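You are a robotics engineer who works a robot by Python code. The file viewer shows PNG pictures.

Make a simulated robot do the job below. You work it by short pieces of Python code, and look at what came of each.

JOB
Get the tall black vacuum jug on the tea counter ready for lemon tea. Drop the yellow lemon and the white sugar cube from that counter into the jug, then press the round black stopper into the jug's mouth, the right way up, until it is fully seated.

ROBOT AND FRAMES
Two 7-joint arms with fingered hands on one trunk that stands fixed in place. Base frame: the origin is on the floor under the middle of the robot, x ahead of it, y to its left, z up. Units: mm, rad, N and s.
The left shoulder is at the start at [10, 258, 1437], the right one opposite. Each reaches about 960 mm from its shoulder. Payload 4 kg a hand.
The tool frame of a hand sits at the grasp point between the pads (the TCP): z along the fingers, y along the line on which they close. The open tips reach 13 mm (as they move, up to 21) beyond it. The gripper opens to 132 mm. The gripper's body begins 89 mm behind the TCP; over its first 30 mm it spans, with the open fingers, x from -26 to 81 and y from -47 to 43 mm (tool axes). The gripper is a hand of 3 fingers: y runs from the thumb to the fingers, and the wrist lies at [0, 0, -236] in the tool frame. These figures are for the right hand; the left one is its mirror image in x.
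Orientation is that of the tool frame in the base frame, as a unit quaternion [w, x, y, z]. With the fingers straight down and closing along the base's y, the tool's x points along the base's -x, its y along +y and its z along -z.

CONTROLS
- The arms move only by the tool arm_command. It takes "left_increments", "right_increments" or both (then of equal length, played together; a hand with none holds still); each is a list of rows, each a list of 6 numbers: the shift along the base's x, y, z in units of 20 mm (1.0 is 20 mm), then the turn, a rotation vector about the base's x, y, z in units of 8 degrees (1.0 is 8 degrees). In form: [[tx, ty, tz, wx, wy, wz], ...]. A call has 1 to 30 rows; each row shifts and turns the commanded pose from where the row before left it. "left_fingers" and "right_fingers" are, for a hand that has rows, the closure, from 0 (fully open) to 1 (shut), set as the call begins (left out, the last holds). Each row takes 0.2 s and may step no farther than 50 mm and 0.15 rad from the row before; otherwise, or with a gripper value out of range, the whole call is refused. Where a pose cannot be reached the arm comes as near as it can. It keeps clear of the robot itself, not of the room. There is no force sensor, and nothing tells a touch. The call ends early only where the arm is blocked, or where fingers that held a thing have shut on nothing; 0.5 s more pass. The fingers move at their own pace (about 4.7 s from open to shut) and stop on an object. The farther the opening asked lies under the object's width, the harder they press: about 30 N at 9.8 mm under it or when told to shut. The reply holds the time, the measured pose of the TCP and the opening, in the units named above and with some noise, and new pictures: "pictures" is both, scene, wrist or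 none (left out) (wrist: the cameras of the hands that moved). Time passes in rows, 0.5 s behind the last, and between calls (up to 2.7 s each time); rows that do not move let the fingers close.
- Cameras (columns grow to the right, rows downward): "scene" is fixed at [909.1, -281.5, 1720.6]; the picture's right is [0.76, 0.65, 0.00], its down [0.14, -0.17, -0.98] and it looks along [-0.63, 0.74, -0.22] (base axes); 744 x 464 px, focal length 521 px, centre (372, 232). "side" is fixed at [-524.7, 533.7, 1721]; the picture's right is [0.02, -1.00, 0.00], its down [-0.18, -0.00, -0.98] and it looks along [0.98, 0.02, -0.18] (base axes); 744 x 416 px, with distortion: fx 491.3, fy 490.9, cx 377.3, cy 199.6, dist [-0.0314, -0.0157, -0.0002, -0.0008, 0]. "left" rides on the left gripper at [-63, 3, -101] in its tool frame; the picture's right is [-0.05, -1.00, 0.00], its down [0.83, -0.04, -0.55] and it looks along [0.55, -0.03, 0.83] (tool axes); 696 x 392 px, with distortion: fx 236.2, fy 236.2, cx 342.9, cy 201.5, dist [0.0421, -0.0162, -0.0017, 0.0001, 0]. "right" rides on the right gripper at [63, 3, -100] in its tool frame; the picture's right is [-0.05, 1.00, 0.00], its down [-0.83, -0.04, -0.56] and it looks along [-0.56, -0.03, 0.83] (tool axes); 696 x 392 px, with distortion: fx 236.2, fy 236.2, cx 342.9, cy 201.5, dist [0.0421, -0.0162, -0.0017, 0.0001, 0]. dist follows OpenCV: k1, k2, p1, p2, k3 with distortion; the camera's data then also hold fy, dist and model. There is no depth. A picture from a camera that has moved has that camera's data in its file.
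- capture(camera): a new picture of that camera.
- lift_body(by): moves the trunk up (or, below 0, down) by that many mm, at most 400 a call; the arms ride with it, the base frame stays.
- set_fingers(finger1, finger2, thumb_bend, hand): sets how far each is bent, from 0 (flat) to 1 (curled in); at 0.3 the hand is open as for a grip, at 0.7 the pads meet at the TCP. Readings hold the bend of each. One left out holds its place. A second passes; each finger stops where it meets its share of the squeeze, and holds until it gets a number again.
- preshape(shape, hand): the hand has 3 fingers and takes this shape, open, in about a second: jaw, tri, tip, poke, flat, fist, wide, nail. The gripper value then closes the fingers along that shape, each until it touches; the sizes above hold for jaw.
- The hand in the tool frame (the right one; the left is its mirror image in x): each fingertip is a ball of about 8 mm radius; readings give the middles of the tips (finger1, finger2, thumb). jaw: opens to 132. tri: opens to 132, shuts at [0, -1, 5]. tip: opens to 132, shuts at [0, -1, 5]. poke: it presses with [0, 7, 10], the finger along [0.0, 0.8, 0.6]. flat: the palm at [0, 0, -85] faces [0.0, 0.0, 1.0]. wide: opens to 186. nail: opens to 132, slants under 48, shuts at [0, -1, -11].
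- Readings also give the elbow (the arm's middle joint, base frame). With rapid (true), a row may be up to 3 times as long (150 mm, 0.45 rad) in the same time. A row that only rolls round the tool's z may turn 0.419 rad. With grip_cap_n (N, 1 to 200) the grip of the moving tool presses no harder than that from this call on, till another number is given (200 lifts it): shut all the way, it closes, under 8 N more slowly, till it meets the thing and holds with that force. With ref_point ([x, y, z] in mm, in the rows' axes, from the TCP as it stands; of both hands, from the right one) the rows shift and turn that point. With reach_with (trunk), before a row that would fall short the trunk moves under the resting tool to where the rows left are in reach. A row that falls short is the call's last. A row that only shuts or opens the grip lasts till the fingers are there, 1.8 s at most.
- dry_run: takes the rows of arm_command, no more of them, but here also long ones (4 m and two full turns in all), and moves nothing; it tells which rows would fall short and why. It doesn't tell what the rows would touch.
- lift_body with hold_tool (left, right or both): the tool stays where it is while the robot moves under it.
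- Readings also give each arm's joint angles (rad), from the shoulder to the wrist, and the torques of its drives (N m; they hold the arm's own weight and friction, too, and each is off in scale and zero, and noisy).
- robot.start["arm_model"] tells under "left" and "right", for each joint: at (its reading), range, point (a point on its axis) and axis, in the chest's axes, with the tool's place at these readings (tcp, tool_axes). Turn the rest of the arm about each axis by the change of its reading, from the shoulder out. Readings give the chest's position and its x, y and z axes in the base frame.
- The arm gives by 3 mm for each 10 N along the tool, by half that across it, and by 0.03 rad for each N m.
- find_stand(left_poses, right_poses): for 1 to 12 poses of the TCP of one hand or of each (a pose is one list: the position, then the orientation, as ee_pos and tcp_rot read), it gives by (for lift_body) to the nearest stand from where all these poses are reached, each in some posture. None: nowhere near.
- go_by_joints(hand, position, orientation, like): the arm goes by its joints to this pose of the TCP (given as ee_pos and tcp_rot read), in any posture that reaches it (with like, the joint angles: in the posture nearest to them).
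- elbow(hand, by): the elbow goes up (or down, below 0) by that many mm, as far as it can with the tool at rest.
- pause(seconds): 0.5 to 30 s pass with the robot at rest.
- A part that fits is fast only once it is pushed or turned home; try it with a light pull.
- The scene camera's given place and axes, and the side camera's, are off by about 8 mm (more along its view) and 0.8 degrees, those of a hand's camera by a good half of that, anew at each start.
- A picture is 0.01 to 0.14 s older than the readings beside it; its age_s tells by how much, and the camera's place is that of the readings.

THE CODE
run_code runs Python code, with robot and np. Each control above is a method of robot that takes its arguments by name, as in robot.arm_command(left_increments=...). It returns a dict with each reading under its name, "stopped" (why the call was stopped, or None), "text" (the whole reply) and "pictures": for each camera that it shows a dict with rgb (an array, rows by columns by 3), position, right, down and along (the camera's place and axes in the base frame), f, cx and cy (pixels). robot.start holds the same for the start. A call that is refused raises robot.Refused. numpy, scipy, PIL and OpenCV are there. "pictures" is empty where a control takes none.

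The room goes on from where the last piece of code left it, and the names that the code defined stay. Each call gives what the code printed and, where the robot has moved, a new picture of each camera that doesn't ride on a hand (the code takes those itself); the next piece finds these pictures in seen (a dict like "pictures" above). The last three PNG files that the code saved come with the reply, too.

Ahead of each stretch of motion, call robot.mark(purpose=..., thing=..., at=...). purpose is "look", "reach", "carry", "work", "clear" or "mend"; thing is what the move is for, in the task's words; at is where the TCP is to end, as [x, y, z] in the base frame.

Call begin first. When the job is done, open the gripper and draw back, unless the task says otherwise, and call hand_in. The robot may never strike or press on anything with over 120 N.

Request:
begin()

```text
The code runs in /workdir/runs/start0.
t: 0.0
left_ee_pos: [333.7, 457.6, 1701.4]
left_tcp_rot: [-0.001, 0.0, 1.0, 0.0]
left_opening: 131.8
left_shape: jaw
left_bend: [0.3, 0.3, 0.3]
left_fingertips: [[-12.1, 74.2, 5.0], [12.2, 74.1, 5.1], [0.3, -74.8, 3.9]]
left_joint angles: [2.841, -0.262, 1.845, 1.269, 0.4, 2.011, -2.681]
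left_joint torques: [10.78, -1.93, -3.96, -6.2, 0.68, -0.23, 0.1]
left_elbow: [116.4, 197.0, 1751.9]
right_ee_pos: [340.3, 15.5, 1701.7]
right_tcp_rot: [-0.001, 0.0, 1.0, -0.001]
right_opening: 131.7
right_shape: jaw
right_bend: [0.3, 0.3, 0.3]
right_fingertips: [[11.8, 73.9, 5.1], [-11.6, 74.0, 5.2], [0.1, -74.8, 3.7]]
right_joint angles: [2.827, 0.03, -2.253, 0.935, -0.288, 2.009, 2.306]
right_joint torques: [11.65, 6.02, 3.18, -7.36, 0.71, -0.06, 0.07]
right_elbow: [134.2, -243.9, 1752.4]
trunk travel left (down, up): [-462.0, 0.0]
chest position: [-27.9, 1.5, 1435.4]
chest axes: [[1.0, 0.0, -0.0017], [0.0, 1.0, -0.0009], [0.0017, 0.0009, 1.0]]
at 0 s; pictures: scene, side
```

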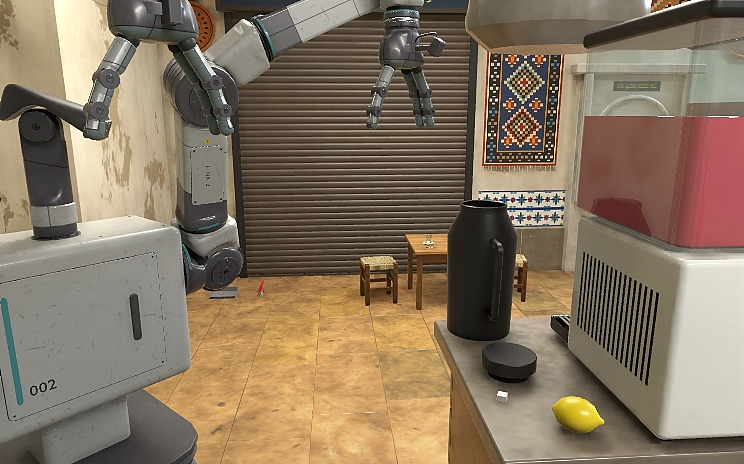

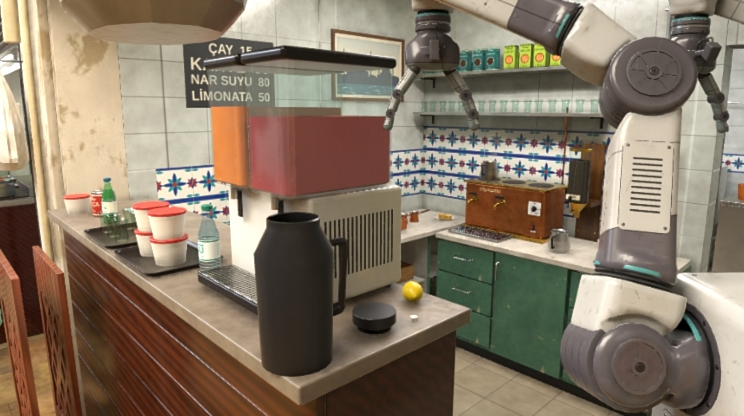

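```python
import numpy as np, cv2
from PIL import Image
S=robot.start
print(S.keys())
print(S['arm_model'])
P={}
for c in ['scene','side','left','right']:
    r=robot.capture(camera=c)
    p=r['pictures'][c]; P[c]=p
    print(c,{k:v for k,v in p.items() if k!='rgb'})
    Image.fromarray(p['rgb']).save(c+'0.png')
Image.fromarray(P['left']['rgb']).resize((1392,784),Image.LANCZOS).save('l.png')
Image.fromarray(P['right']['rgb']).resize((1392,784),Image.LANCZOS).save('r.png')
Image.fromarray(P['scene']['rgb'][170:464,400:700]).resize((1200,1176),Image.LANCZOS).save('sc.png')
```

```text
dict_keys(['stopped', 'text', 't', 'left_ee_pos', 'left_tcp_rot', 'left_opening', 'left_shape', 'left_bend', 'left_fingertips', 'left_joint angles', 'left_joint torques', 'left_elbow', 'right_ee_pos', 'right_tcp_rot', 'right_opening', 'right_shape', 'right_bend', 'right_fingertips', 'right_joint angles', 'right_joint torques', 'right_elbow', 'trunk travel left (down, up)', 'chest position', 'chest axes', 'pictures', 'arm_model'])
{'left': {'at': [2.84192, -0.26215, 1.84516, 1.2692, 0.39916, 2.00975, -2.68083], 'range': [[-1.15192, 2.96706], [-0.40143, 2.56563], [-2.56563, 2.56563], [0.03491, 2.51327], [-2.86234, 2.86234], [-2.00713, 2.00713], [-3.00197, 3.00197]], 'point': [[37.7, 183.3, 1.1], [37.7, 256.9, 1.1], [66.6, 230.4, 95.2], [144.5, 197.8, 319.6], [197.8, 277.9, 396.8], [357.8, 454.1, 505.0], [357.9, 454.2, 450.0]], 'axis': [[0.0, -1.0, -0.0009], [-0.9559, -0.0003, 0.2936], [-0.2836, 0.26, -0.923], [-0.8995, 0.2614, 0.35], [-0.4015, -0.8103, -0.4268], [-0.8957, 0.4447, -0.0017], [-0.0024, -0.001, 1.0]], 'slides': [False, False, False, False, False, False, False], 'tcp': [358.3, 454.3, 268.6], 'tool_axes': [[-1.0, 0.0001, -0.0024], [0.0001, 1.0, 0.001], [0.0024, 0.001, -1.0]]}, 'right':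 {'at': [2.82813, 0.03002, -2.25392, 0.9355, -0.28868, 2.0094, 2.30488], 'range': [[-1.15192, 2.96706], [-0.40143, 2.56563], [-2.56563, 2.56563], [0.03491, 2.51327], [-2.86234, 2.86234], [-2.00713, 2.00713], [-3.00197, 3.00197]], 'point': [[37.7, -186.0, 0.7], [37.7, -259.5, 0.6], [69.0, -262.6, 97.6], [161.1, -245.5, 318.3], [237.5, -188.6, 396.5], [363.9, 13.2, 504.6], [364.0, 13.2, 449.6]], 'axis': [[0.0, -1.0, -0.0009], [0.9517, 0.0003, -0.3069], [0.3068, -0.0308, 0.9513], [-0.7324, 0.6307, 0.2566], [0.6713, 0.6059, 0.4269], [-0.6697, 0.7426, -0.0008], [0.0023, 0.001, -1.0]], 'slides': [False, False, False, False, False, False, False], 'tcp': [364.4, 13.4, 268.2], 'tool_axes': [[-1.0, 0.0002, -0.0023], [0.0002, 1.0, 0.001], [0.0023, 0.001, -1.0]]}}
scene {'position': array([ 909.1, -281.5, 1720.6]), 'right': array([0.7635, 0.6458, 0.    ]), 'down': array([ 0.1431, -0.1692, -0.9751]), 'along': array([-0.6298,  0.7445, -0.2216]), 'f': 520.9, 'cx': 372.0, 'cy': 232.0, 'age_s': 0.027}
side {'position': array([-524.7,  533.7, 1721. ]), 'right': array([ 0.0161, -0.9999,  0.    ]), 'down': array([-0.1786, -0.0029, -0.9839]), 'along': array([ 0.9838,  0.0159, -0.1786]), 'f': 491.3, 'cx': 377.3, 'cy': 199.6, 'fy': 490.9, 'dist': array([-0.0314, -0.0157, -0.0002, -0.0008,  0.    ]), 'model': 'radial', 'age_s': 0.051}
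left {'position': array([ 396.5,  460.6, 1802.7]), 'right': array([ 5.220e-02, -9.987e-01,  5.000e-04]), 'down': array([-0.8301, -0.0431,  0.5559]), 'along': array([-0.5552, -0.0294, -0.8312]), 'f': 236.2, 'cx': 342.9, 'cy': 201.5, 'fy': 236.2, 'dist': array([ 0.0421, -0.0162, -0.0017,  0.0001,  0.    ]), 'model': 'radial', 'age_s': 0.042}
right {'position': array([ 275.9,   20.2, 1803.1]), 'right': array([ 0.0535,  0.9985, -0.0021]), 'down': array([ 0.8308, -0.0433,  0.555 ]), 'along': array([ 0.5541, -0.0314, -0.8319]), 'f': 236.2, 'cx': 342.9, 'cy': 201.5, 'fy': 236.2, 'dist': array([ 0.0421, -0.0162, -0.0017,  0.0001,  0.    ]), 'model': 'radial', 'age_s': 0.027}
at 0 s; pictures: l.png, r.png, sc.png
```

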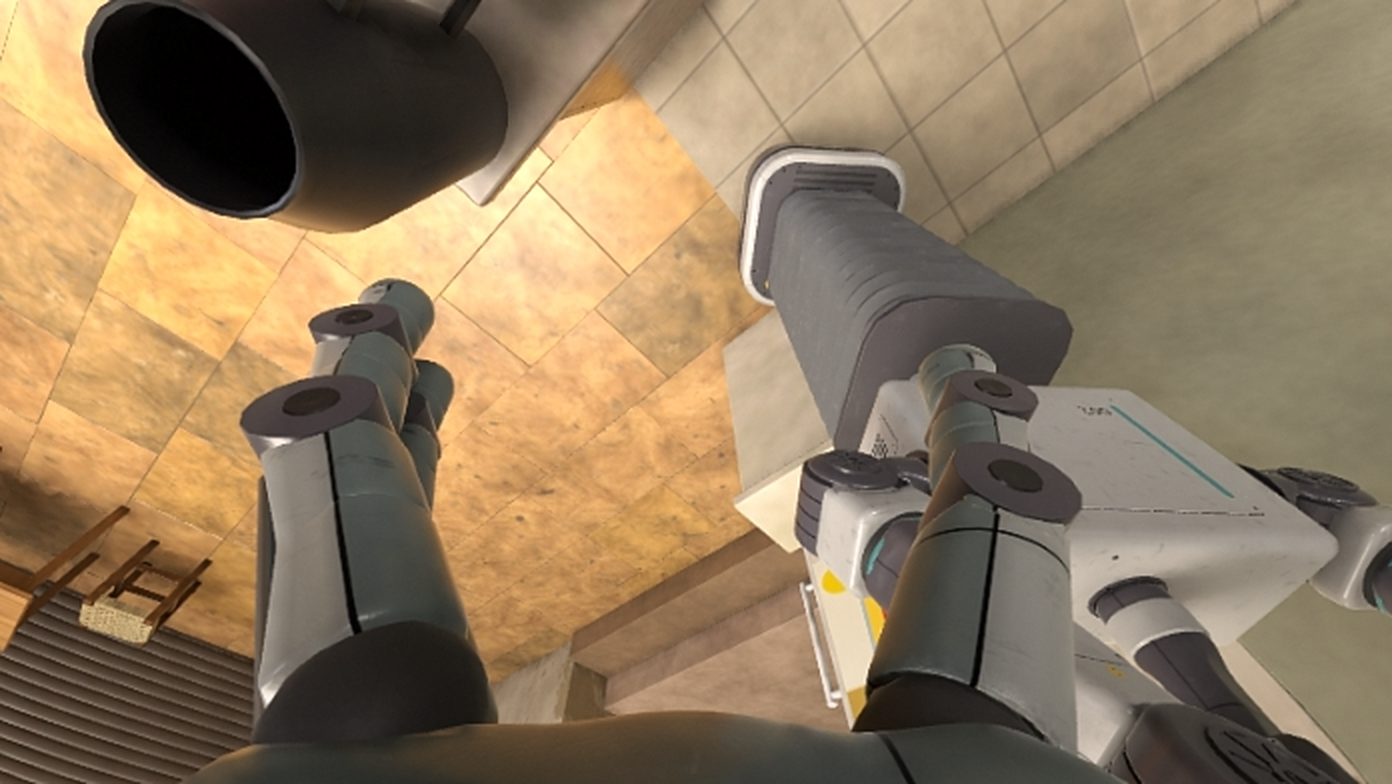

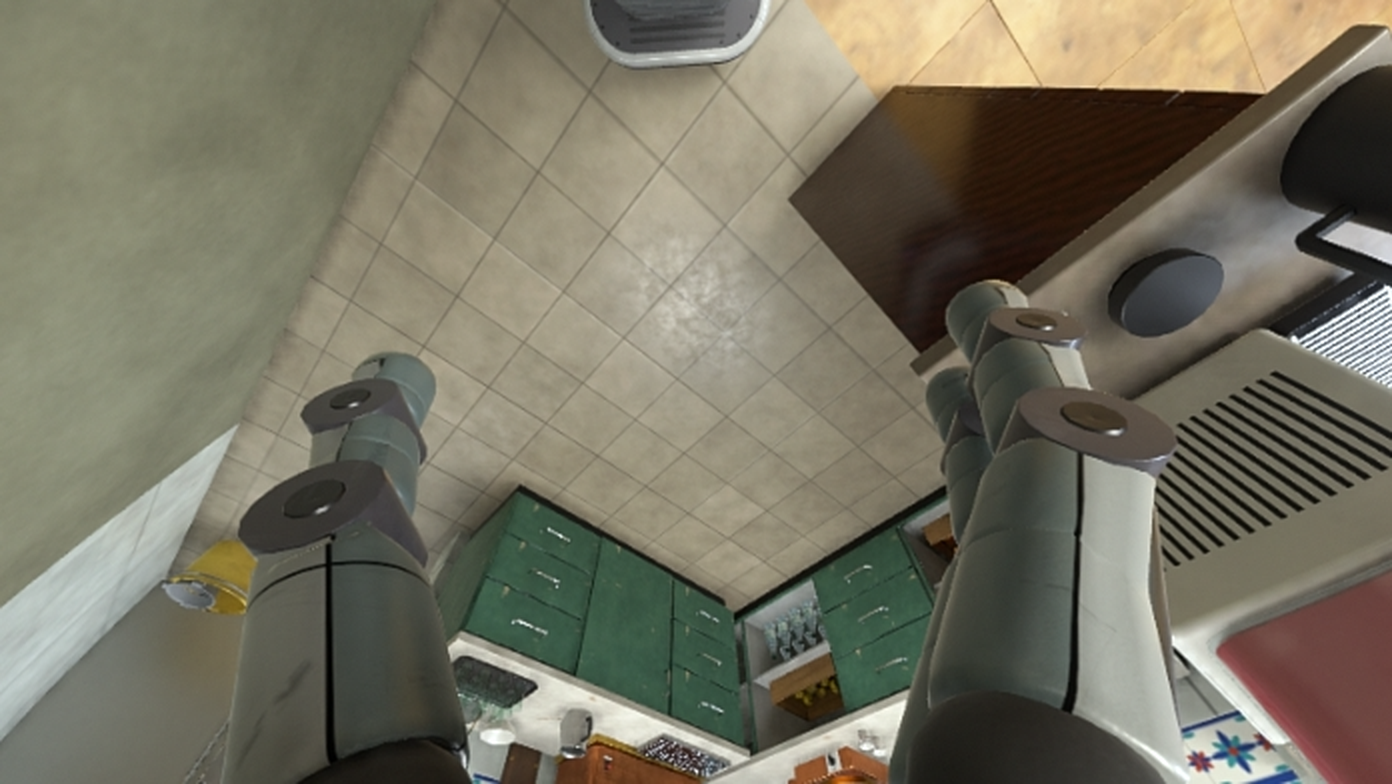

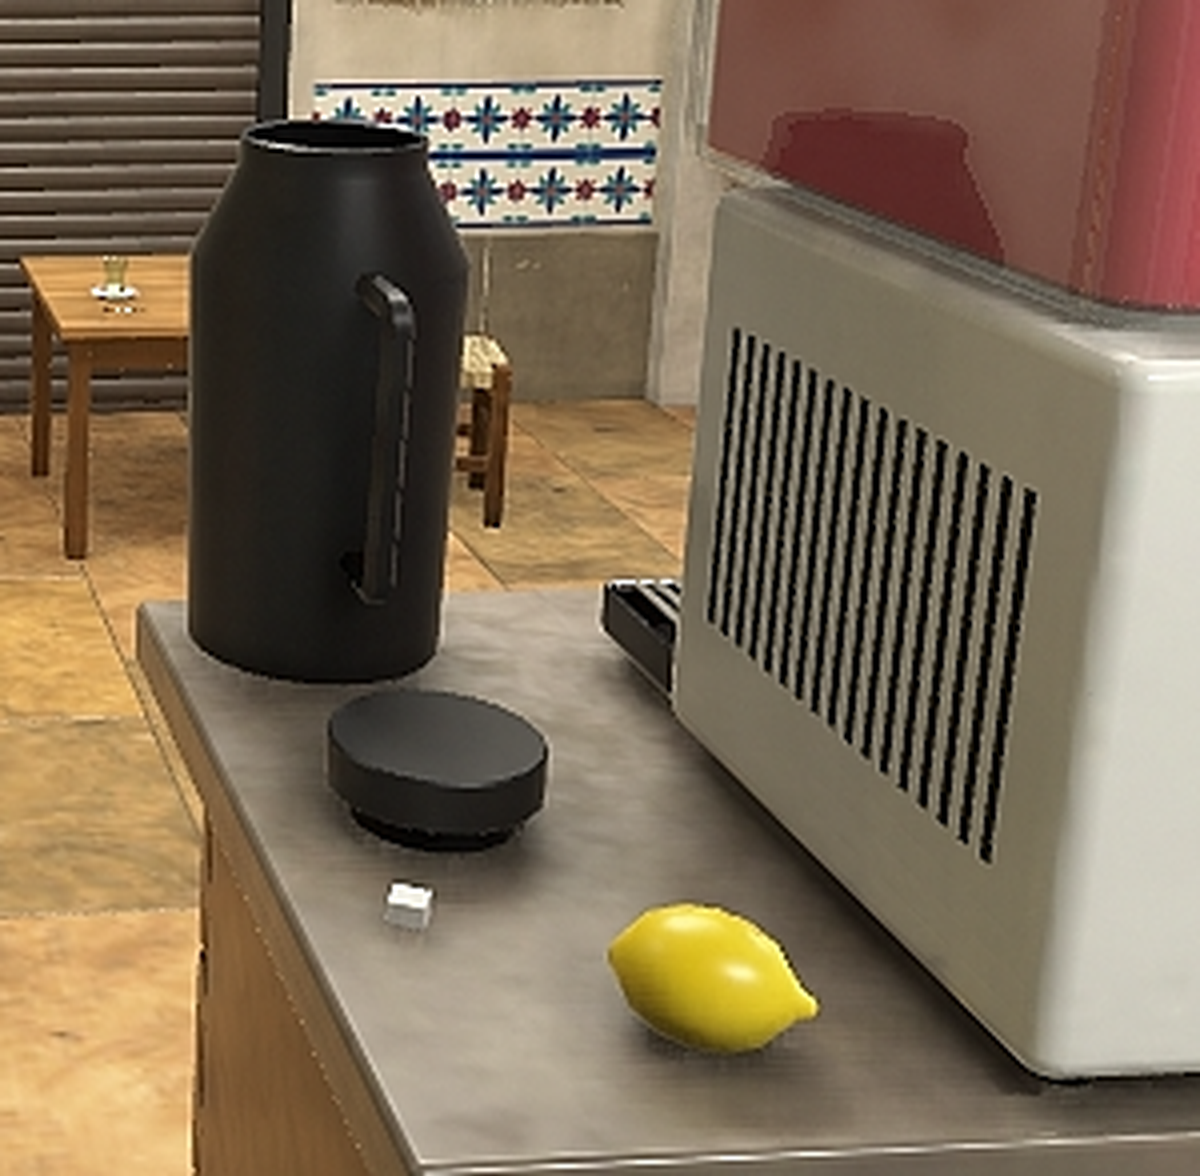

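```python
def crop(p,x0,y0,x1,y1,s,name,gain=1.0,gamma=1.0,grid=10):
    im=p['rgb'][y0:y1,x0:x1].astype(np.float32)/255
    im=np.clip(im**gamma*gain,0,1)
    im=cv2.resize((im*255).astype(np.uint8),None,fx=s,fy=s,interpolation=cv2.INTER_CUBIC)
    for x in range((x0//grid+1)*grid,x1,grid):
        X=int((x-x0+0.5)*s); cv2.line(im,(X,0),(X,8),(0,255,0),1)
        if x%(2*grid)==0: cv2.putText(im,str(x),(X-12,20),0,0.4,(0,255,0),1)
    for y in range((y0//grid+1)*grid,y1,grid):
        Y=int((y-y0+0.5)*s); cv2.line(im,(0,Y),(8,Y),(0,255,0),1)
        if y%(2*grid)==0: cv2.putText(im,str(y),(10,Y+4),0,0.4,(0,255,0),1)
    Image.fromarray(im).save(name)
    return im
crop(P['side'],230,190,490,416,5,'a.png',gamma=0.7)
crop(P['side'],340,270,440,345,12,'b.png',gamma=0.7)
crop(P['scene'],470,330,620,445,8,'c.png',gamma=0.7)
```

```text
at 0 s; pictures: a.png, b.png, c.png
```

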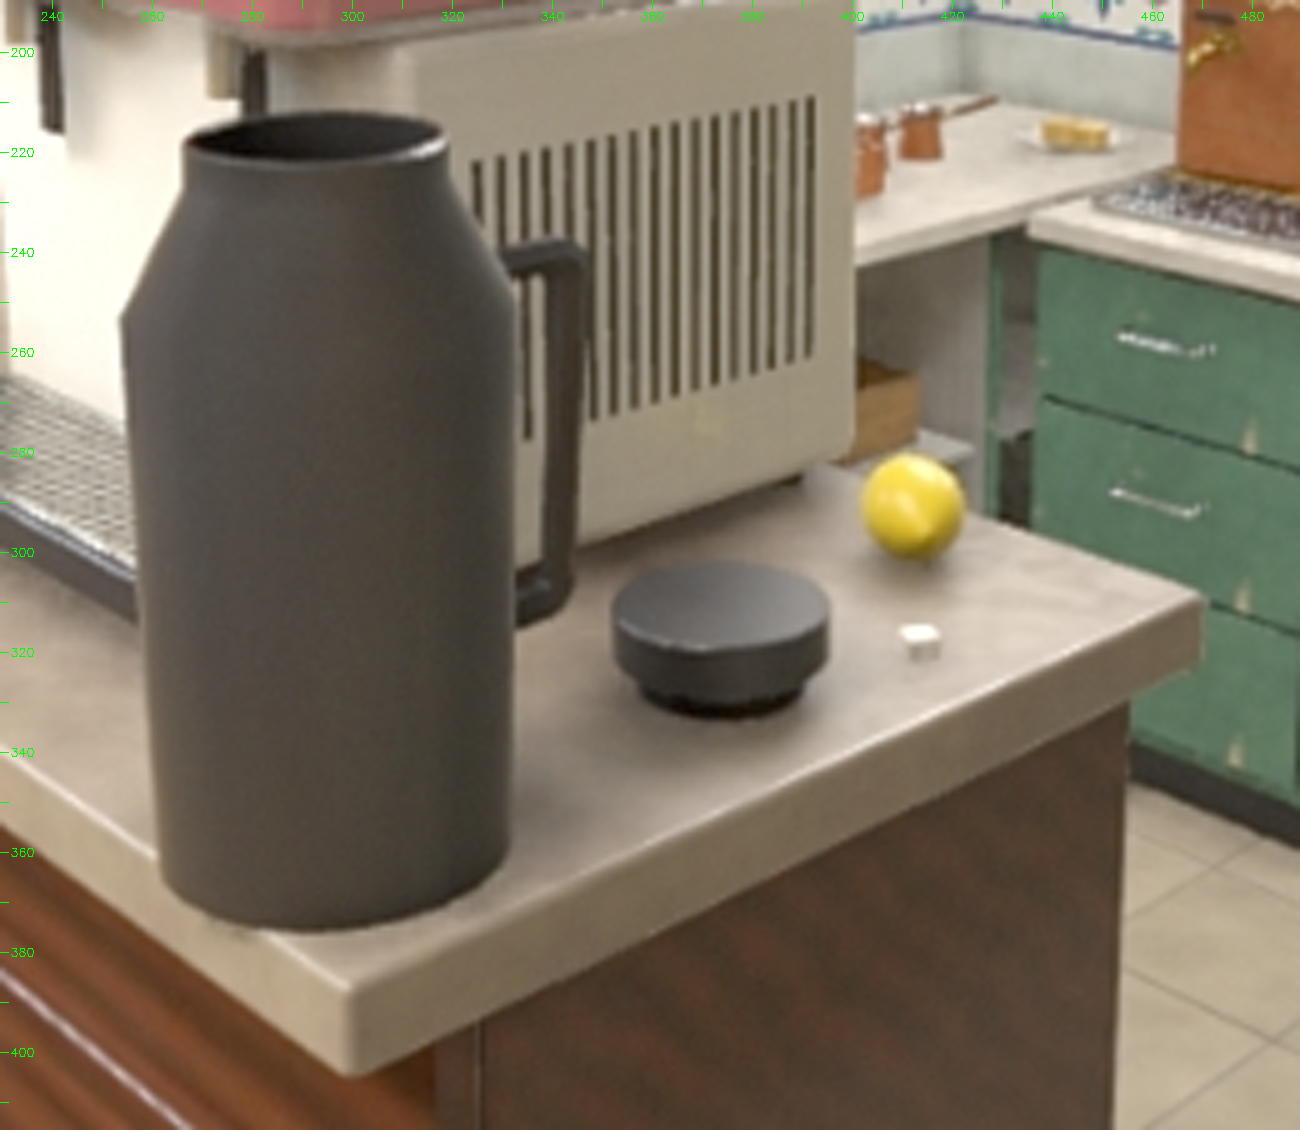

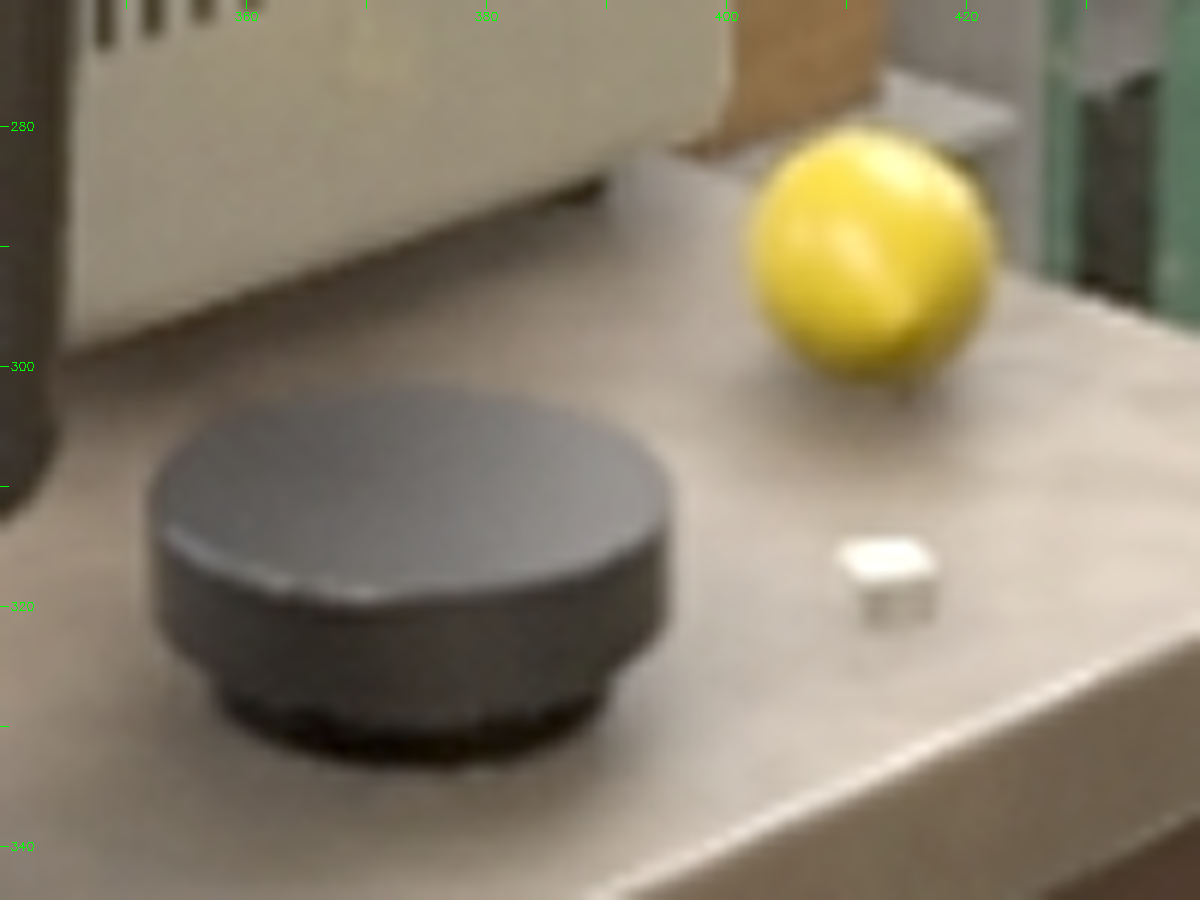

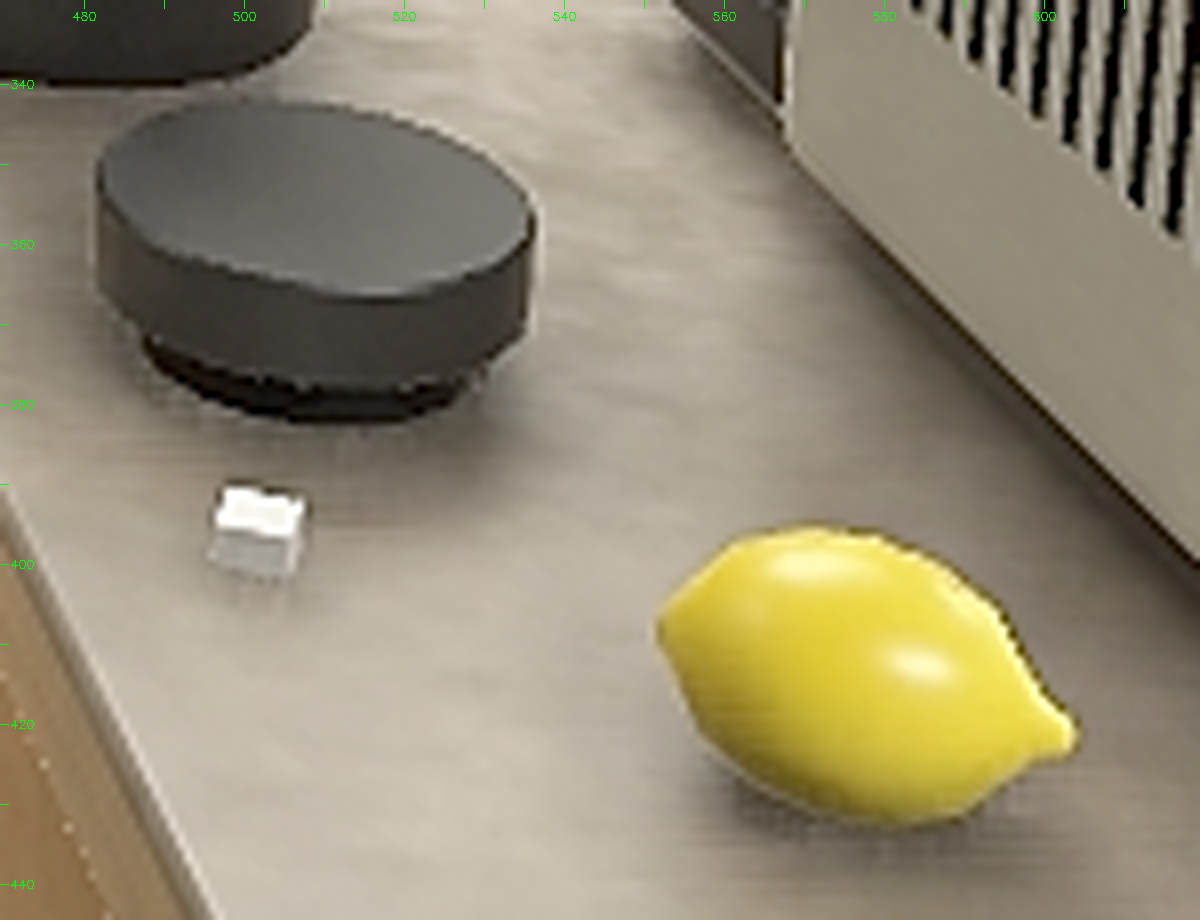

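```python
from scipy.spatial.transform import Rotation as Rot
from scipy.optimize import least_squares
def Kd(p):
    K=np.array([[p['f'],0,p['cx']],[0,p.get('fy',p['f']),p['cy']],[0,0,1.]])
    return K,np.array(p.get('dist',np.zeros(5)),float)
def Rc(p):
    R=np.array([p['right'],p['down'],p['along']]).T
    u,s,vt=np.linalg.svd(R); return u@vt
def ray(p,uv):
    K,d=Kd(p)
    n=cv2.undistortPointsIter(np.array([[uv]],float),K,d,None,None,(3,100,1e-9))[0,0]
    v=Rc(p)@np.array([n[0],n[1],1.]); return np.array(p['position'],float),v/np.linalg.norm(v)
def proj(p,X):
    X=np.atleast_2d(np.array(X,float)); K,d=Kd(p)
    c=(X-p['position'])@Rc(p)
    uv,_=cv2.projectPoints(c,np.zeros(3),np.zeros(3),K,d); return uv[:,0]
def tri(obs):
    A=np.zeros((3,3));b=np.zeros(3);rs=[]
    for p,uv in obs:
        o,v=ray(p,uv); M=np.eye(3)-np.outer(v,v); A+=M;b+=M@o;rs.append((o,M))
    X=np.linalg.solve(A,b)
    return X,[round(float(np.linalg.norm(M@(X-o))),1) for o,M in rs]
def onz(p,uv,z):
    o,v=ray(p,uv); return o+v*(z-o[2])/v[2]
np.set_printoptions(precision=3,suppress=True)
sc,sd,L0,R0=P['scene'],P['side'],P['left'],P['right']
for n,o in dict(lemon=[(sc,(576.5,414)),(sd,(412,291))],
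 sugartop=[(sc,(502,393.3)),(sd,(413.4,316))],
 stoptop=[(sc,(509,354.2)),(sd,(373.7,310.7))],
 stoptop3=[(sc,(509,354.2)),(sd,(373.7,310.7)),(R0,(586,147))],
 mouth=[(sc,(483.5,203.6)),(sd,(292.7,217.2))],
 mouth3=[(sc,(483.5,203.6)),(sd,(292.7,217.2)),(L0,(100,55))],
 corner=[(sc,(434.8,321)),(sd,(299.5,387.5))],
 corner3=[(sc,(434.8,321)),(sd,(299.5,387.5)),(L0,(237,101))],
 ).items():
    print(n,tri(o))
# check the camera calibrations on fingertips
def qR(q): return Rot.from_quat([q[1],q[2],q[3],q[0]]).as_matrix()
def tips(r,h): return np.array(r[h+'_fingertips'])@qR(r[h+'_tcp_rot']).T+np.array(r[h+'_ee_pos'])
for h in ['left','right']:
    for c in ['scene','side']:
        print(h,c,proj(P[c],tips(S,h)).round(1).tolist())
    print(h,proj(P[h],tips(S,h)).round(1).tolist())
crop(sc,60,60,460,160,4,'a.png',gamma=0.7)
crop(sd,370,70,520,160,8,'b.png',gamma=0.7)
crop(sd,660,70,744,160,8,'c.png',gamma=0.7)
```

```text
lemon (array([ 683.236,  466.581, 1266.401]), [5.6, 5.6])
sugartop (array([ 557.356,  470.307, 1252.752]), [6.0, 6.0])
stoptop (array([ 524.339,  562.019, 1279.807]), [6.1, 6.1])
stoptop3 (array([ 517.157,  563.16 , 1277.657]), [10.7, 4.6, 8.8])
mouth (array([ 380.557,  709.667, 1527.822]), [5.6, 5.6])
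mouth3 (array([ 375.575,  706.068, 1526.195]), [10.4, 3.0, 9.0])
corner (array([ 275.88 ,  689.799, 1238.368]), [6.8, 6.8])
corner3 (array([ 275.09 ,  689.337, 1238.524]), [7.3, 6.4, 1.2])
left scene [[423.3, 127.0], [412.7, 126.8], [365.6, 127.9]]
left side [[386.4, 124.8], [386.5, 125.2], [472.7, 124.5]]
left [[188.1, 159.2], [202.8, 201.5], [485.5, 196.1]]
right scene [[208.0, 133.5], [219.0, 134.1], [85.4, 136.3]]
right side [[642.7, 126.0], [635.9, 125.7], [721.8, 125.6]]
right [[492.5, 163.0], [479.3, 203.0], [198.4, 198.7]]
at 0 s; pictures: a.png, b.png, c.png
```

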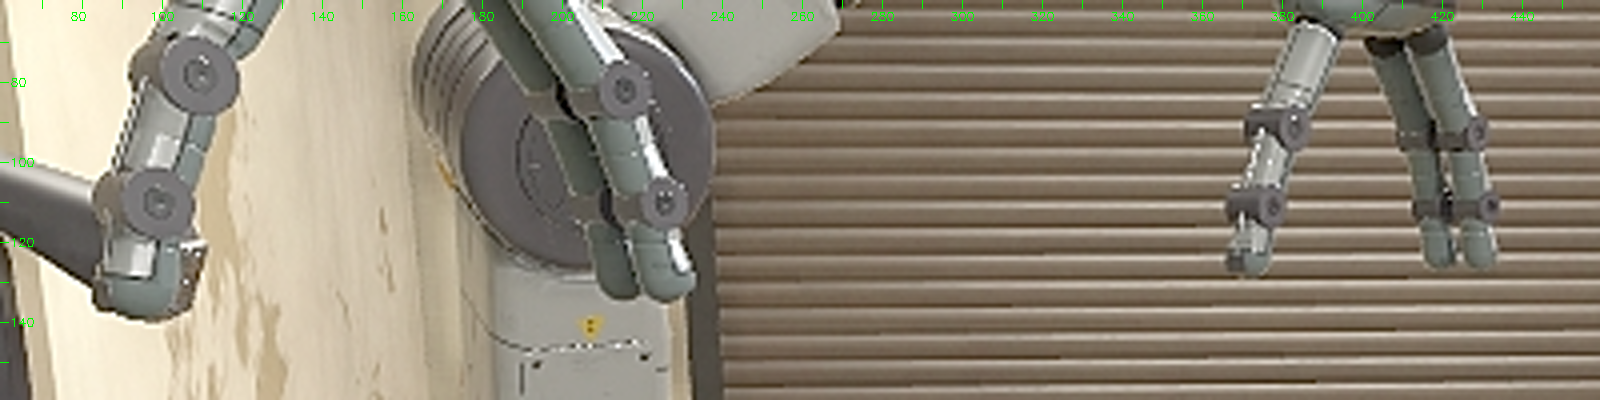

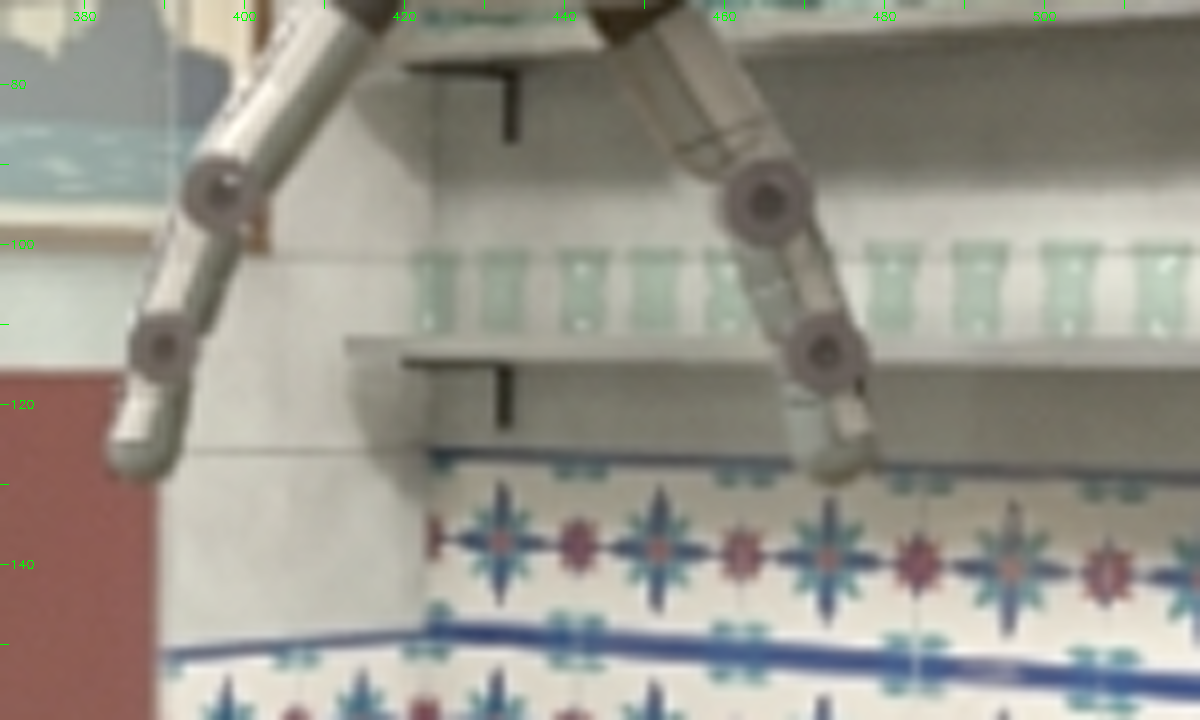

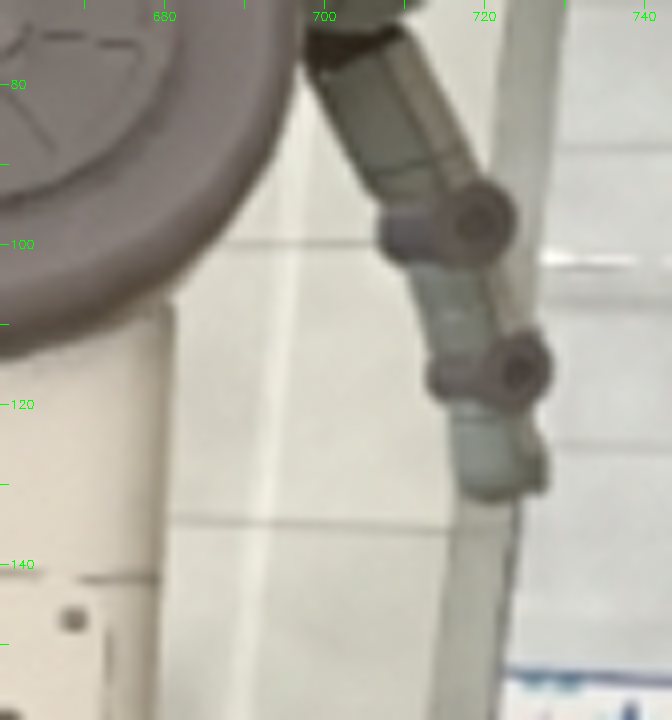

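```python
def adj(p,x):
    q=dict(p); R=Rc(p); R2=R@Rot.from_rotvec(x[3:6]).as_matrix()
    q['position']=np.array(p['position'])+R@x[:3]; q['right'],q['down'],q['along']=R2.T; return q
tl,tr=tips(S,'left'),tips(S,'right')
known=[('scene',sc,tl[0],(429.5,122.3)),('scene',sc,tl[1],(419.3,122.2)),('scene',sc,tl[2],(372.5,123.5)),
('scene',sc,tr[0],(214.5,128.3)),('scene',sc,tr[1],(225.5,128.7)),('scene',sc,tr[2],(94,130.5)),
('side',sd,tl[1],(387.3,125.3)),('side',sd,tl[2],(473,125)),('side',sd,tr[2],(721.5,126.5))]
ties=dict(lemon=[('scene',sc,(576.5,414)),('side',sd,(412,291))],
 sugartop=[('scene',sc,(502,393.3)),('side',sd,(413.4,316))],
 stoptop=[('scene',sc,(509,354.2)),('side',sd,(373.7,310.7))],
 mouth=[('scene',sc,(483.5,203.6)),('side',sd,(292.7,217.2))],
 corner=[('scene',sc,(434.8,321)),('side',sd,(299.5,387.5)),('left',L0,(237,101))],
 ventTR=[('scene',sc,(657.5,292.3)),('side',sd,(391.7,208.7))],
 ventBR=[('scene',sc,(646,385)),('side',sd,(391,261))])
cams=['scene','side','left','right']
def BA():
    names=list(ties); X0=np.concatenate([tri([(p,uv) for c,p,uv in ties[n]])[0] for n in names])
    def f(x):
        D={c:x[6*i:6*i+6] for i,c in enumerate(cams)}; r=[]
        for c in cams:
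            k=1 if c in('scene','side') else .55
            r+=list(D[c][:3]/(np.array([5,5,8])*k))+list(D[c][3:]/(0.009*k))
        for c,p,X,uv in known: r+=list((proj(adj(p,D[c]),X)[0]-uv)/0.7)
        for i,n in enumerate(names):
            for c,p,uv in ties[n]: r+=list((proj(adj(p,D[c]),x[24+3*i:27+3*i])[0]-uv)/0.7)
        return np.array(r)
    s=least_squares(f,np.r_[np.zeros(24),X0],x_scale=np.r_[np.tile([1,1,1,.001,.001,.001],4),np.ones(len(X0))])
    return {c:s.x[6*i:6*i+6] for i,c in enumerate(cams)},{n:s.x[24+3*i:27+3*i] for i,n in enumerate(names)},s
D,X,s=BA(); print(D,X,s.cost)
sc2,sd2=adj(sc,D['scene']),adj(sd,D['side'])
zt=X['corner'][2]
print('far corner',onz(sd2,(470,309),zt), onz(sc2,(505,462),zt))
print('machine base', onz(sc2,(568.5,349),zt+12), onz(sc2,(662,439),zt+12), onz(sd2,(399,280),zt+12))
print('lemon tips',onz(sc2,(551.5,408),X['lemon'][2]),onz(sc2,(604,421.5),X['lemon'][2]), onz(sd2,(414.5,296),X['lemon'][2]))
for n,w in [('lemon',20.7),('stoptop',43.7),('mouth',52.7)]:
    d=(X[n]-sd2['position'])@sd2['along']; print(n,w*d/491.3)
crop(sc,440,0,744,260,4,'a.png',gamma=0.7)
crop(sd,40,0,420,220,4,'b.png',gamma=0.7)
```

```text
{'scene': array([-2.426,  2.319,  0.167, -0.006, -0.009, -0.003]), 'side': array([ 0.096,  1.655, -2.988,  0.002, -0.001, -0.002]), 'left': array([ 1.386,  0.968,  2.577, -0.002,  0.003,  0.   ]), 'right': array([ 0., -0., -0.,  0.,  0., -0.])} {'lemon': array([ 678.317,  464.636, 1263.794]), 'sugartop': array([ 552.684,  467.55 , 1249.649]), 'stoptop': array([ 518.317,  559.396, 1276.44 ]), 'mouth': array([ 369.475,  707.758, 1523.946]), 'corner': array([ 269.628,  685.83 , 1234.018]), 'ventTR': array([ 756.195,  517.721, 1465.094]), 'ventBR': array([ 757.124,  518.324, 1319.222])} 3.4813941095856964
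far corner [ 633.464  321.241 1234.018] [ 630.167  327.173 1234.018]
machine base [ 572.46   717.967 1246.018] [ 788.565  511.086 1246.018] [ 811.545  494.478 1246.018]
lemon tips [ 642.596  455.854 1263.794] [ 716.766  471.801 1263.794] [ 642.891  460.044 1263.794]
lemon 53.36349469182618
stoptop 98.59699872137479
mouth 98.76870503018722
at 0 s; pictures: a.png, b.png
```

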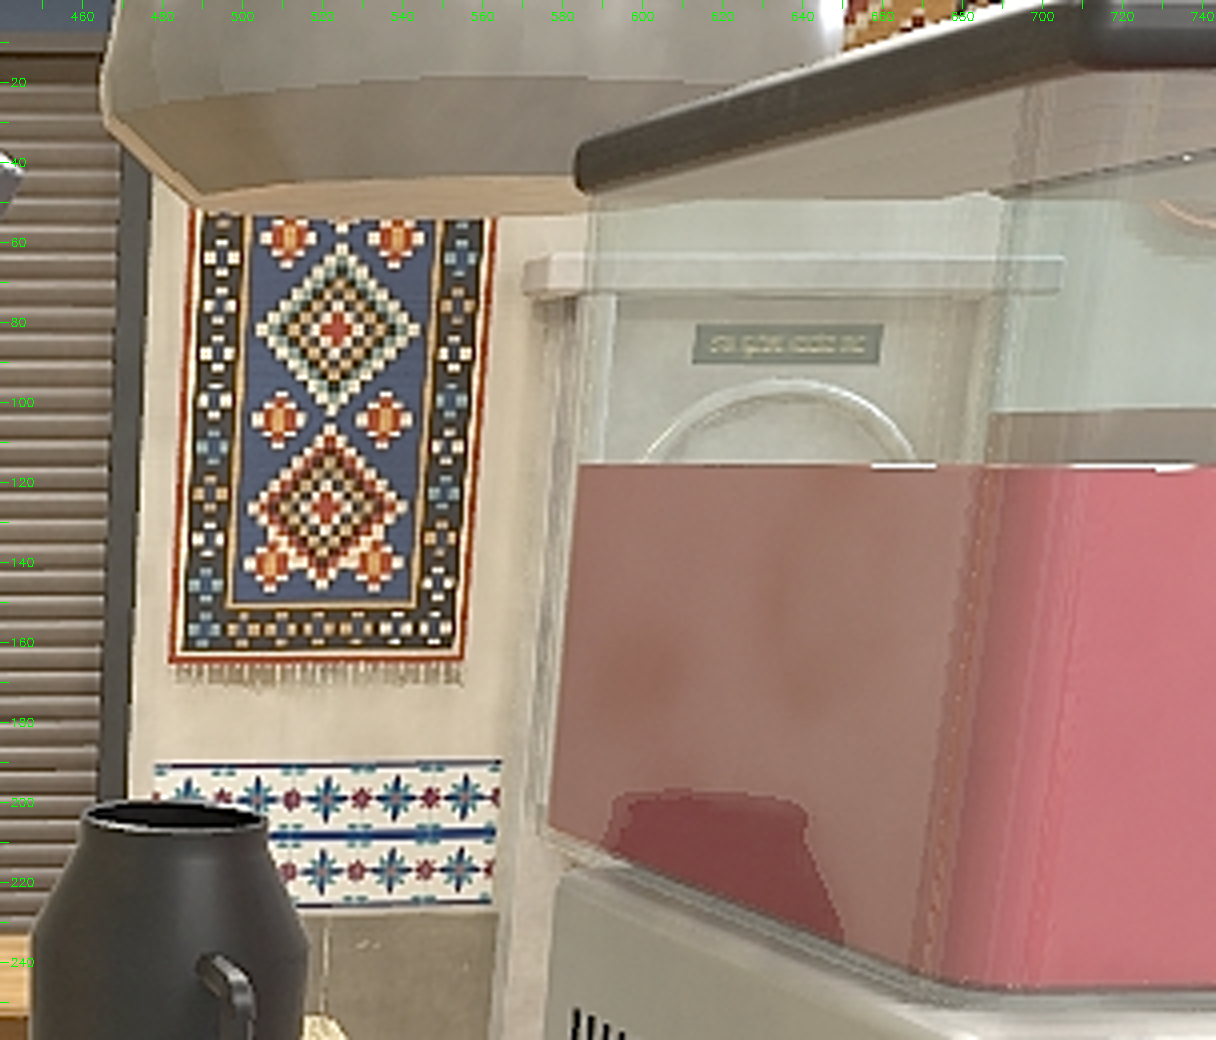

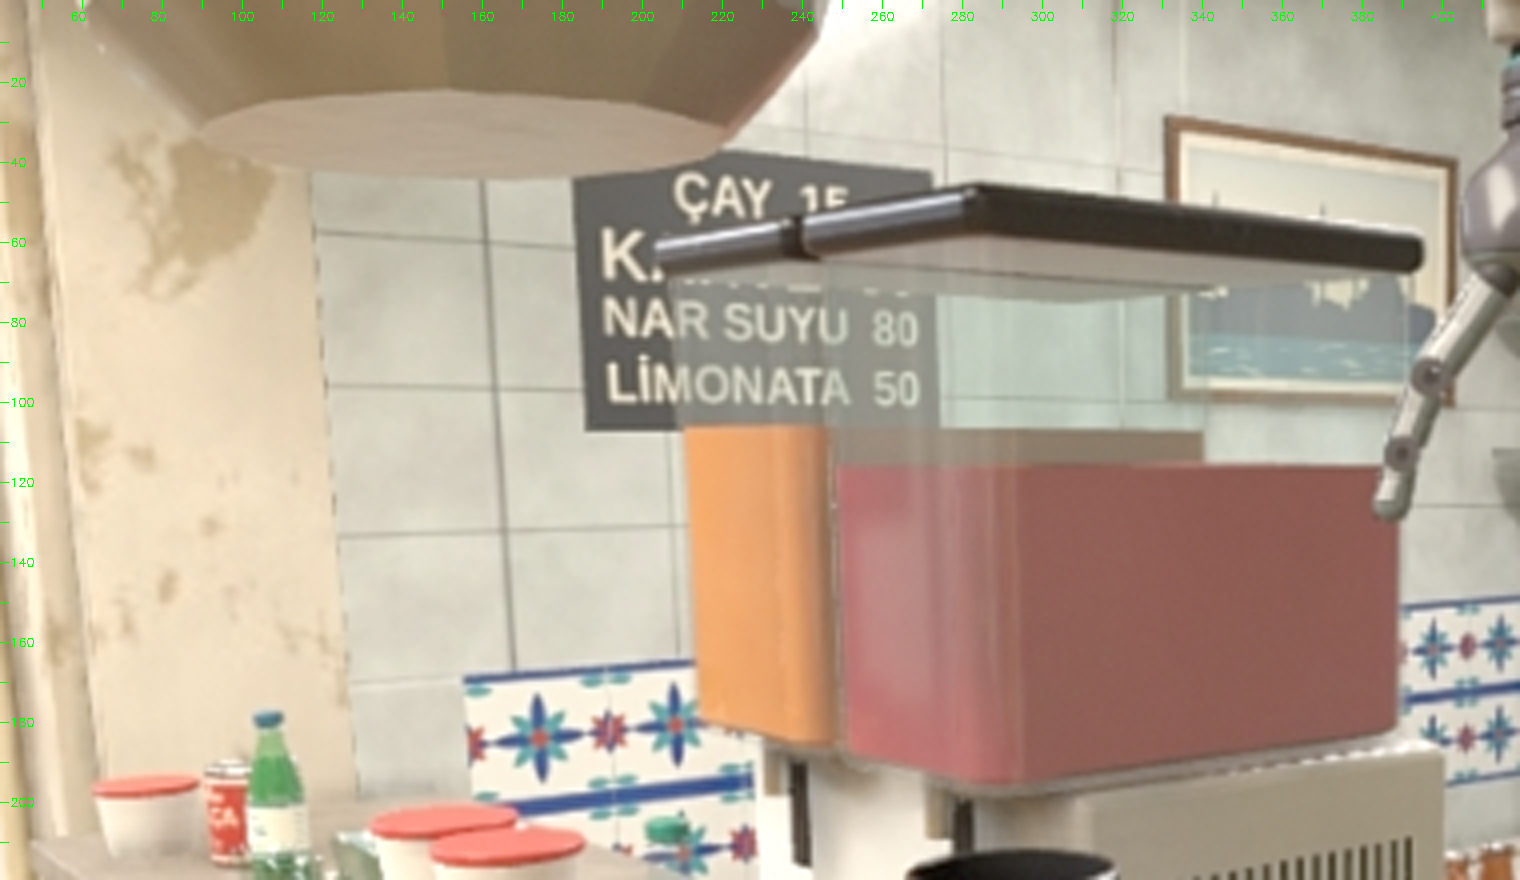

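```python
lamp=tri([(sd2,(156,33)),(sc2,(557,48))]); print('lamp',lamp)
d=(lamp[0]-sd2['position'])@sd2['along']; print('lamp diam',185*d/491*np.cos(np.arctan((377-156)/491)),134*d/491*np.cos(np.arctan((377-156)/491)))
print('lid corners',tri([(sd2,(284,50)),(sc2,(585,41))]),tri([(sd2,(393,63)),(sc2,(711,8))]))
AM=S['arm_model']
def fk(h,q,r=None,allp=False):
    r=r or S
    m=AM[h]; T=np.eye(4); pts=[]
    for i in range(7):
        a=np.array(m['axis'][i]); a=a/np.linalg.norm(a); p=np.array(m['point'][i])
        pts.append((T@np.r_[p,1])[:3])
        R=Rot.from_rotvec(a*(q[i]-m['at'][i])).as_matrix(); Ti=np.eye(4); Ti[:3,:3]=R; Ti[:3,3]=p-R@p; T=T@Ti
    C=np.array(r['chest axes']).T; c=np.array(r['chest position'])
    pos=C@(T@np.r_[m['tcp'],1])[:3]+c; R=C@T[:3,:3]@np.array(m['tool_axes']).T
    if allp: return pos,R,np.array(pts)@C.T+c
    return pos,R
print(fk('left',S['left_joint angles'],allp=True))
def Rq(R):
    x=Rot.from_matrix(R).as_quat(); return [x[3],x[0],x[1],x[2]]
def ik(h,pos,R,q0,r=None,w=0.5):
    lo,hi=np.array(AM[h]['range']).T
    q0=np.clip(q0,lo+1e-4,hi-1e-4)
    def f(q):
        p,Rr=fk(h,q,r); return np.r_[p-pos,200*Rot.from_matrix(Rr@R.T).as_rotvec(),w*(q-q0)]
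    s=least_squares(f,q0,bounds=(lo,hi)); return s.x,np.linalg.norm(s.fun[:3]),np.linalg.norm(s.fun[3:6])/200
Rdown=np.diag([-1.,1,-1])
def Rz(d): return Rot.from_euler('z',d,degrees=True).as_matrix()
q0=np.array(S['left_joint angles'])
for n,p in dict(lemon=[678,464,1262],sugar=[552,467,1250],stop=[518,559,1265],mouth=[369,707,1550]).items():
    for yaw in [-180,-135,-90,-45,0,45,90,135]:
        q,e,er=ik('left',np.array(p),Rz(yaw)@Rdown,q0); print(n,yaw,q,round(e,1),round(er,3),fk('left',q,allp=True)[2][3].round())
```

```text
lamp (array([ 401.83 ,  958.954, 1861.189]), [2.1, 2.1])
lamp diam 308.29010100026414 223.30201910289404
lid corners (array([ 539.21 ,  749.606, 1845.78 ]), [1.8, 1.8]) (array([ 773.78 ,  516.628, 1842.638]), [0.3, 0.3])
(array([ 331.093,  455.758, 1702.788]), array([[-1.   ,  0.001, -0.   ],
       [ 0.001,  1.   , -0.001],
       [ 0.   , -0.001, -1.   ]]), array([[   9.802,  184.801, 1436.271],
       [   9.802,  258.401, 1436.205],
       [  38.949,  232.   , 1530.256],
       [ 117.434,  199.639, 1754.488],
       [ 170.919,  279.809, 1831.487],
       [ 331.16 ,  456.096, 1939.188],
       [ 331.128,  456.071, 1884.188]]))
lemon -180 [ 1.58   0.013  1.181  0.399 -1.213 -1.727 -1.956] 0.0 0.0 [ 349.  292. 1451.]
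lemon -135 [ 1.652  0.159  2.566  0.035  0.167  1.569 -3.002] 70.4 1.175 [ 343.  329. 1437.]
lemon -90 [ 1.684  0.3    2.566  0.035  0.418  1.665 -3.002] 28.2 0.486 [ 330.  375. 1446.]
lemon -45 [ 1.951  0.084  2.278  0.78   0.771  1.392 -3.002] 0.0 0.0 [ 330.  311. 1542.]
lemon 0 [ 1.921  0.045  2.173  0.801  0.886  1.417 -2.253] 0.0 0.0 [ 333.  300. 1536.]
lemon 45 [ 1.896  0.02   2.096  0.815  0.968  1.439 -1.491] 0.0 0.0 [ 336.  292. 1530.]
lemon 90 [ 1.873  0.001  2.033  0.826  1.035  1.459 -0.724] 0.0 0.0 [ 338.  287. 1524.]
lemon 135 [ 1.853 -0.014  1.981  0.833  1.089  1.477  0.048] 0.0 0.0 [ 340.  283. 1519.]
sugar -180 [ 1.936 -0.329  2.022  1.256 -2.007 -1.387 -2.378] 0.0 0.0 [ 323.  175. 1542.]
sugar -135 [ 1.909 -0.338  1.977  1.253 -1.968 -1.41  -1.602] 0.0 0.0 [ 325.  173. 1534.]
sugar -90 [ 2.295 -0.123  2.566  1.418  0.083  0.963 -3.002] 15.6 0.66 [ 281.  234. 1641.]
sugar -45 [ 2.39   0.091  2.566  1.474  0.344  1.01  -3.002] 1.8 0.052 [ 259.  306. 1664.]
sugar 0 [ 2.216 -0.182  2.246  1.578  0.866  1.138 -2.58 ] 0.0 0.0 [ 292.  221. 1624.]
sugar 45 [ 2.128 -0.258  2.128  1.595  1.004  1.217 -1.863] 0.0 0.0 [ 303.  197. 1599.]
sugar 90 [ 2.063 -0.302  2.044  1.603  1.09   1.275 -1.115] 0.0 0.0 [ 310.  184. 1581.]
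sugar 135 [ 2.013 -0.329  1.981  1.608  1.15   1.32  -0.353] 0.0 0.0 [ 314.  176. 1566.]
stop -180 [ 1.925 -0.151  1.942  1.203 -2.014 -1.422 -2.522] 0.0 0.0 [ 333.  236. 1543.]
stop -135 [ 1.897 -0.159  1.898  1.199 -1.972 -1.446 -1.747] 0.0 0.0 [ 335.  234. 1535.]
stop -90 [ 2.967  0.546  2.566  1.915 -0.783  0.363 -3.002] 69.0 0.54 [  85.  449. 1709.]
stop -45 [ 2.487  0.329  2.566  1.405  0.099  1.018 -3.002] 1.9 0.061 [ 223.  384. 1671.]
stop 0 [ 2.247  0.002  2.183  1.514  0.775  1.145 -2.684] 0.0 0.0 [ 286.  285. 1635.]
stop 45 [ 2.148 -0.077  2.061  1.535  0.938  1.226 -1.983] 0.0 0.0 [ 303.  260. 1610.]
stop 90 [ 2.074 -0.122  1.974  1.547  1.041  1.289 -1.244] 0.0 0.0 [ 314.  246. 1590.]
stop 135 [ 2.017 -0.15   1.908  1.553  1.112  1.338 -0.487] 0.0 0.0 [ 321.  237. 1574.]
mouth -180 [ 2.165  0.3    1.345  0.706 -1.942 -2.007 -2.725] 0.0 0.0 [ 267.  388. 1619.]
mouth -135 [ 2.165  0.3    1.346  0.705 -1.942 -2.007 -1.94 ] 0.0 0.0 [ 267.  388. 1619.]
mouth -90 [ 2.967  0.42   2.566  1.199 -0.578  1.419 -3.002] 53.5 0.846 [  88.  413. 1730.]
mouth -45 [ 2.967  0.611  2.566  0.888 -0.418  1.707 -3.002] 10.4 0.161 [  82.  467. 1696.]
mouth 0 [ 2.612  0.301  1.82   0.986  0.445  1.716 -2.809] 0.0 0.0 [ 176.  388. 1704.]
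mouth 45 [ 2.525  0.266  1.69   1.015  0.591  1.748 -2.101] 0.0 0.0 [ 198.  378. 1695.]
mouth 90 [ 2.444  0.245  1.574  1.038  0.717  1.788 -1.38 ] 0.0 0.0 [ 217.  371. 1683.]
mouth 135 [ 2.371  0.235  1.475  1.056  0.824  1.83  -0.647] 0.0 0.0 [ 233.  368. 1670.]
at 0 s; pictures: none, as the robot has not moved
```

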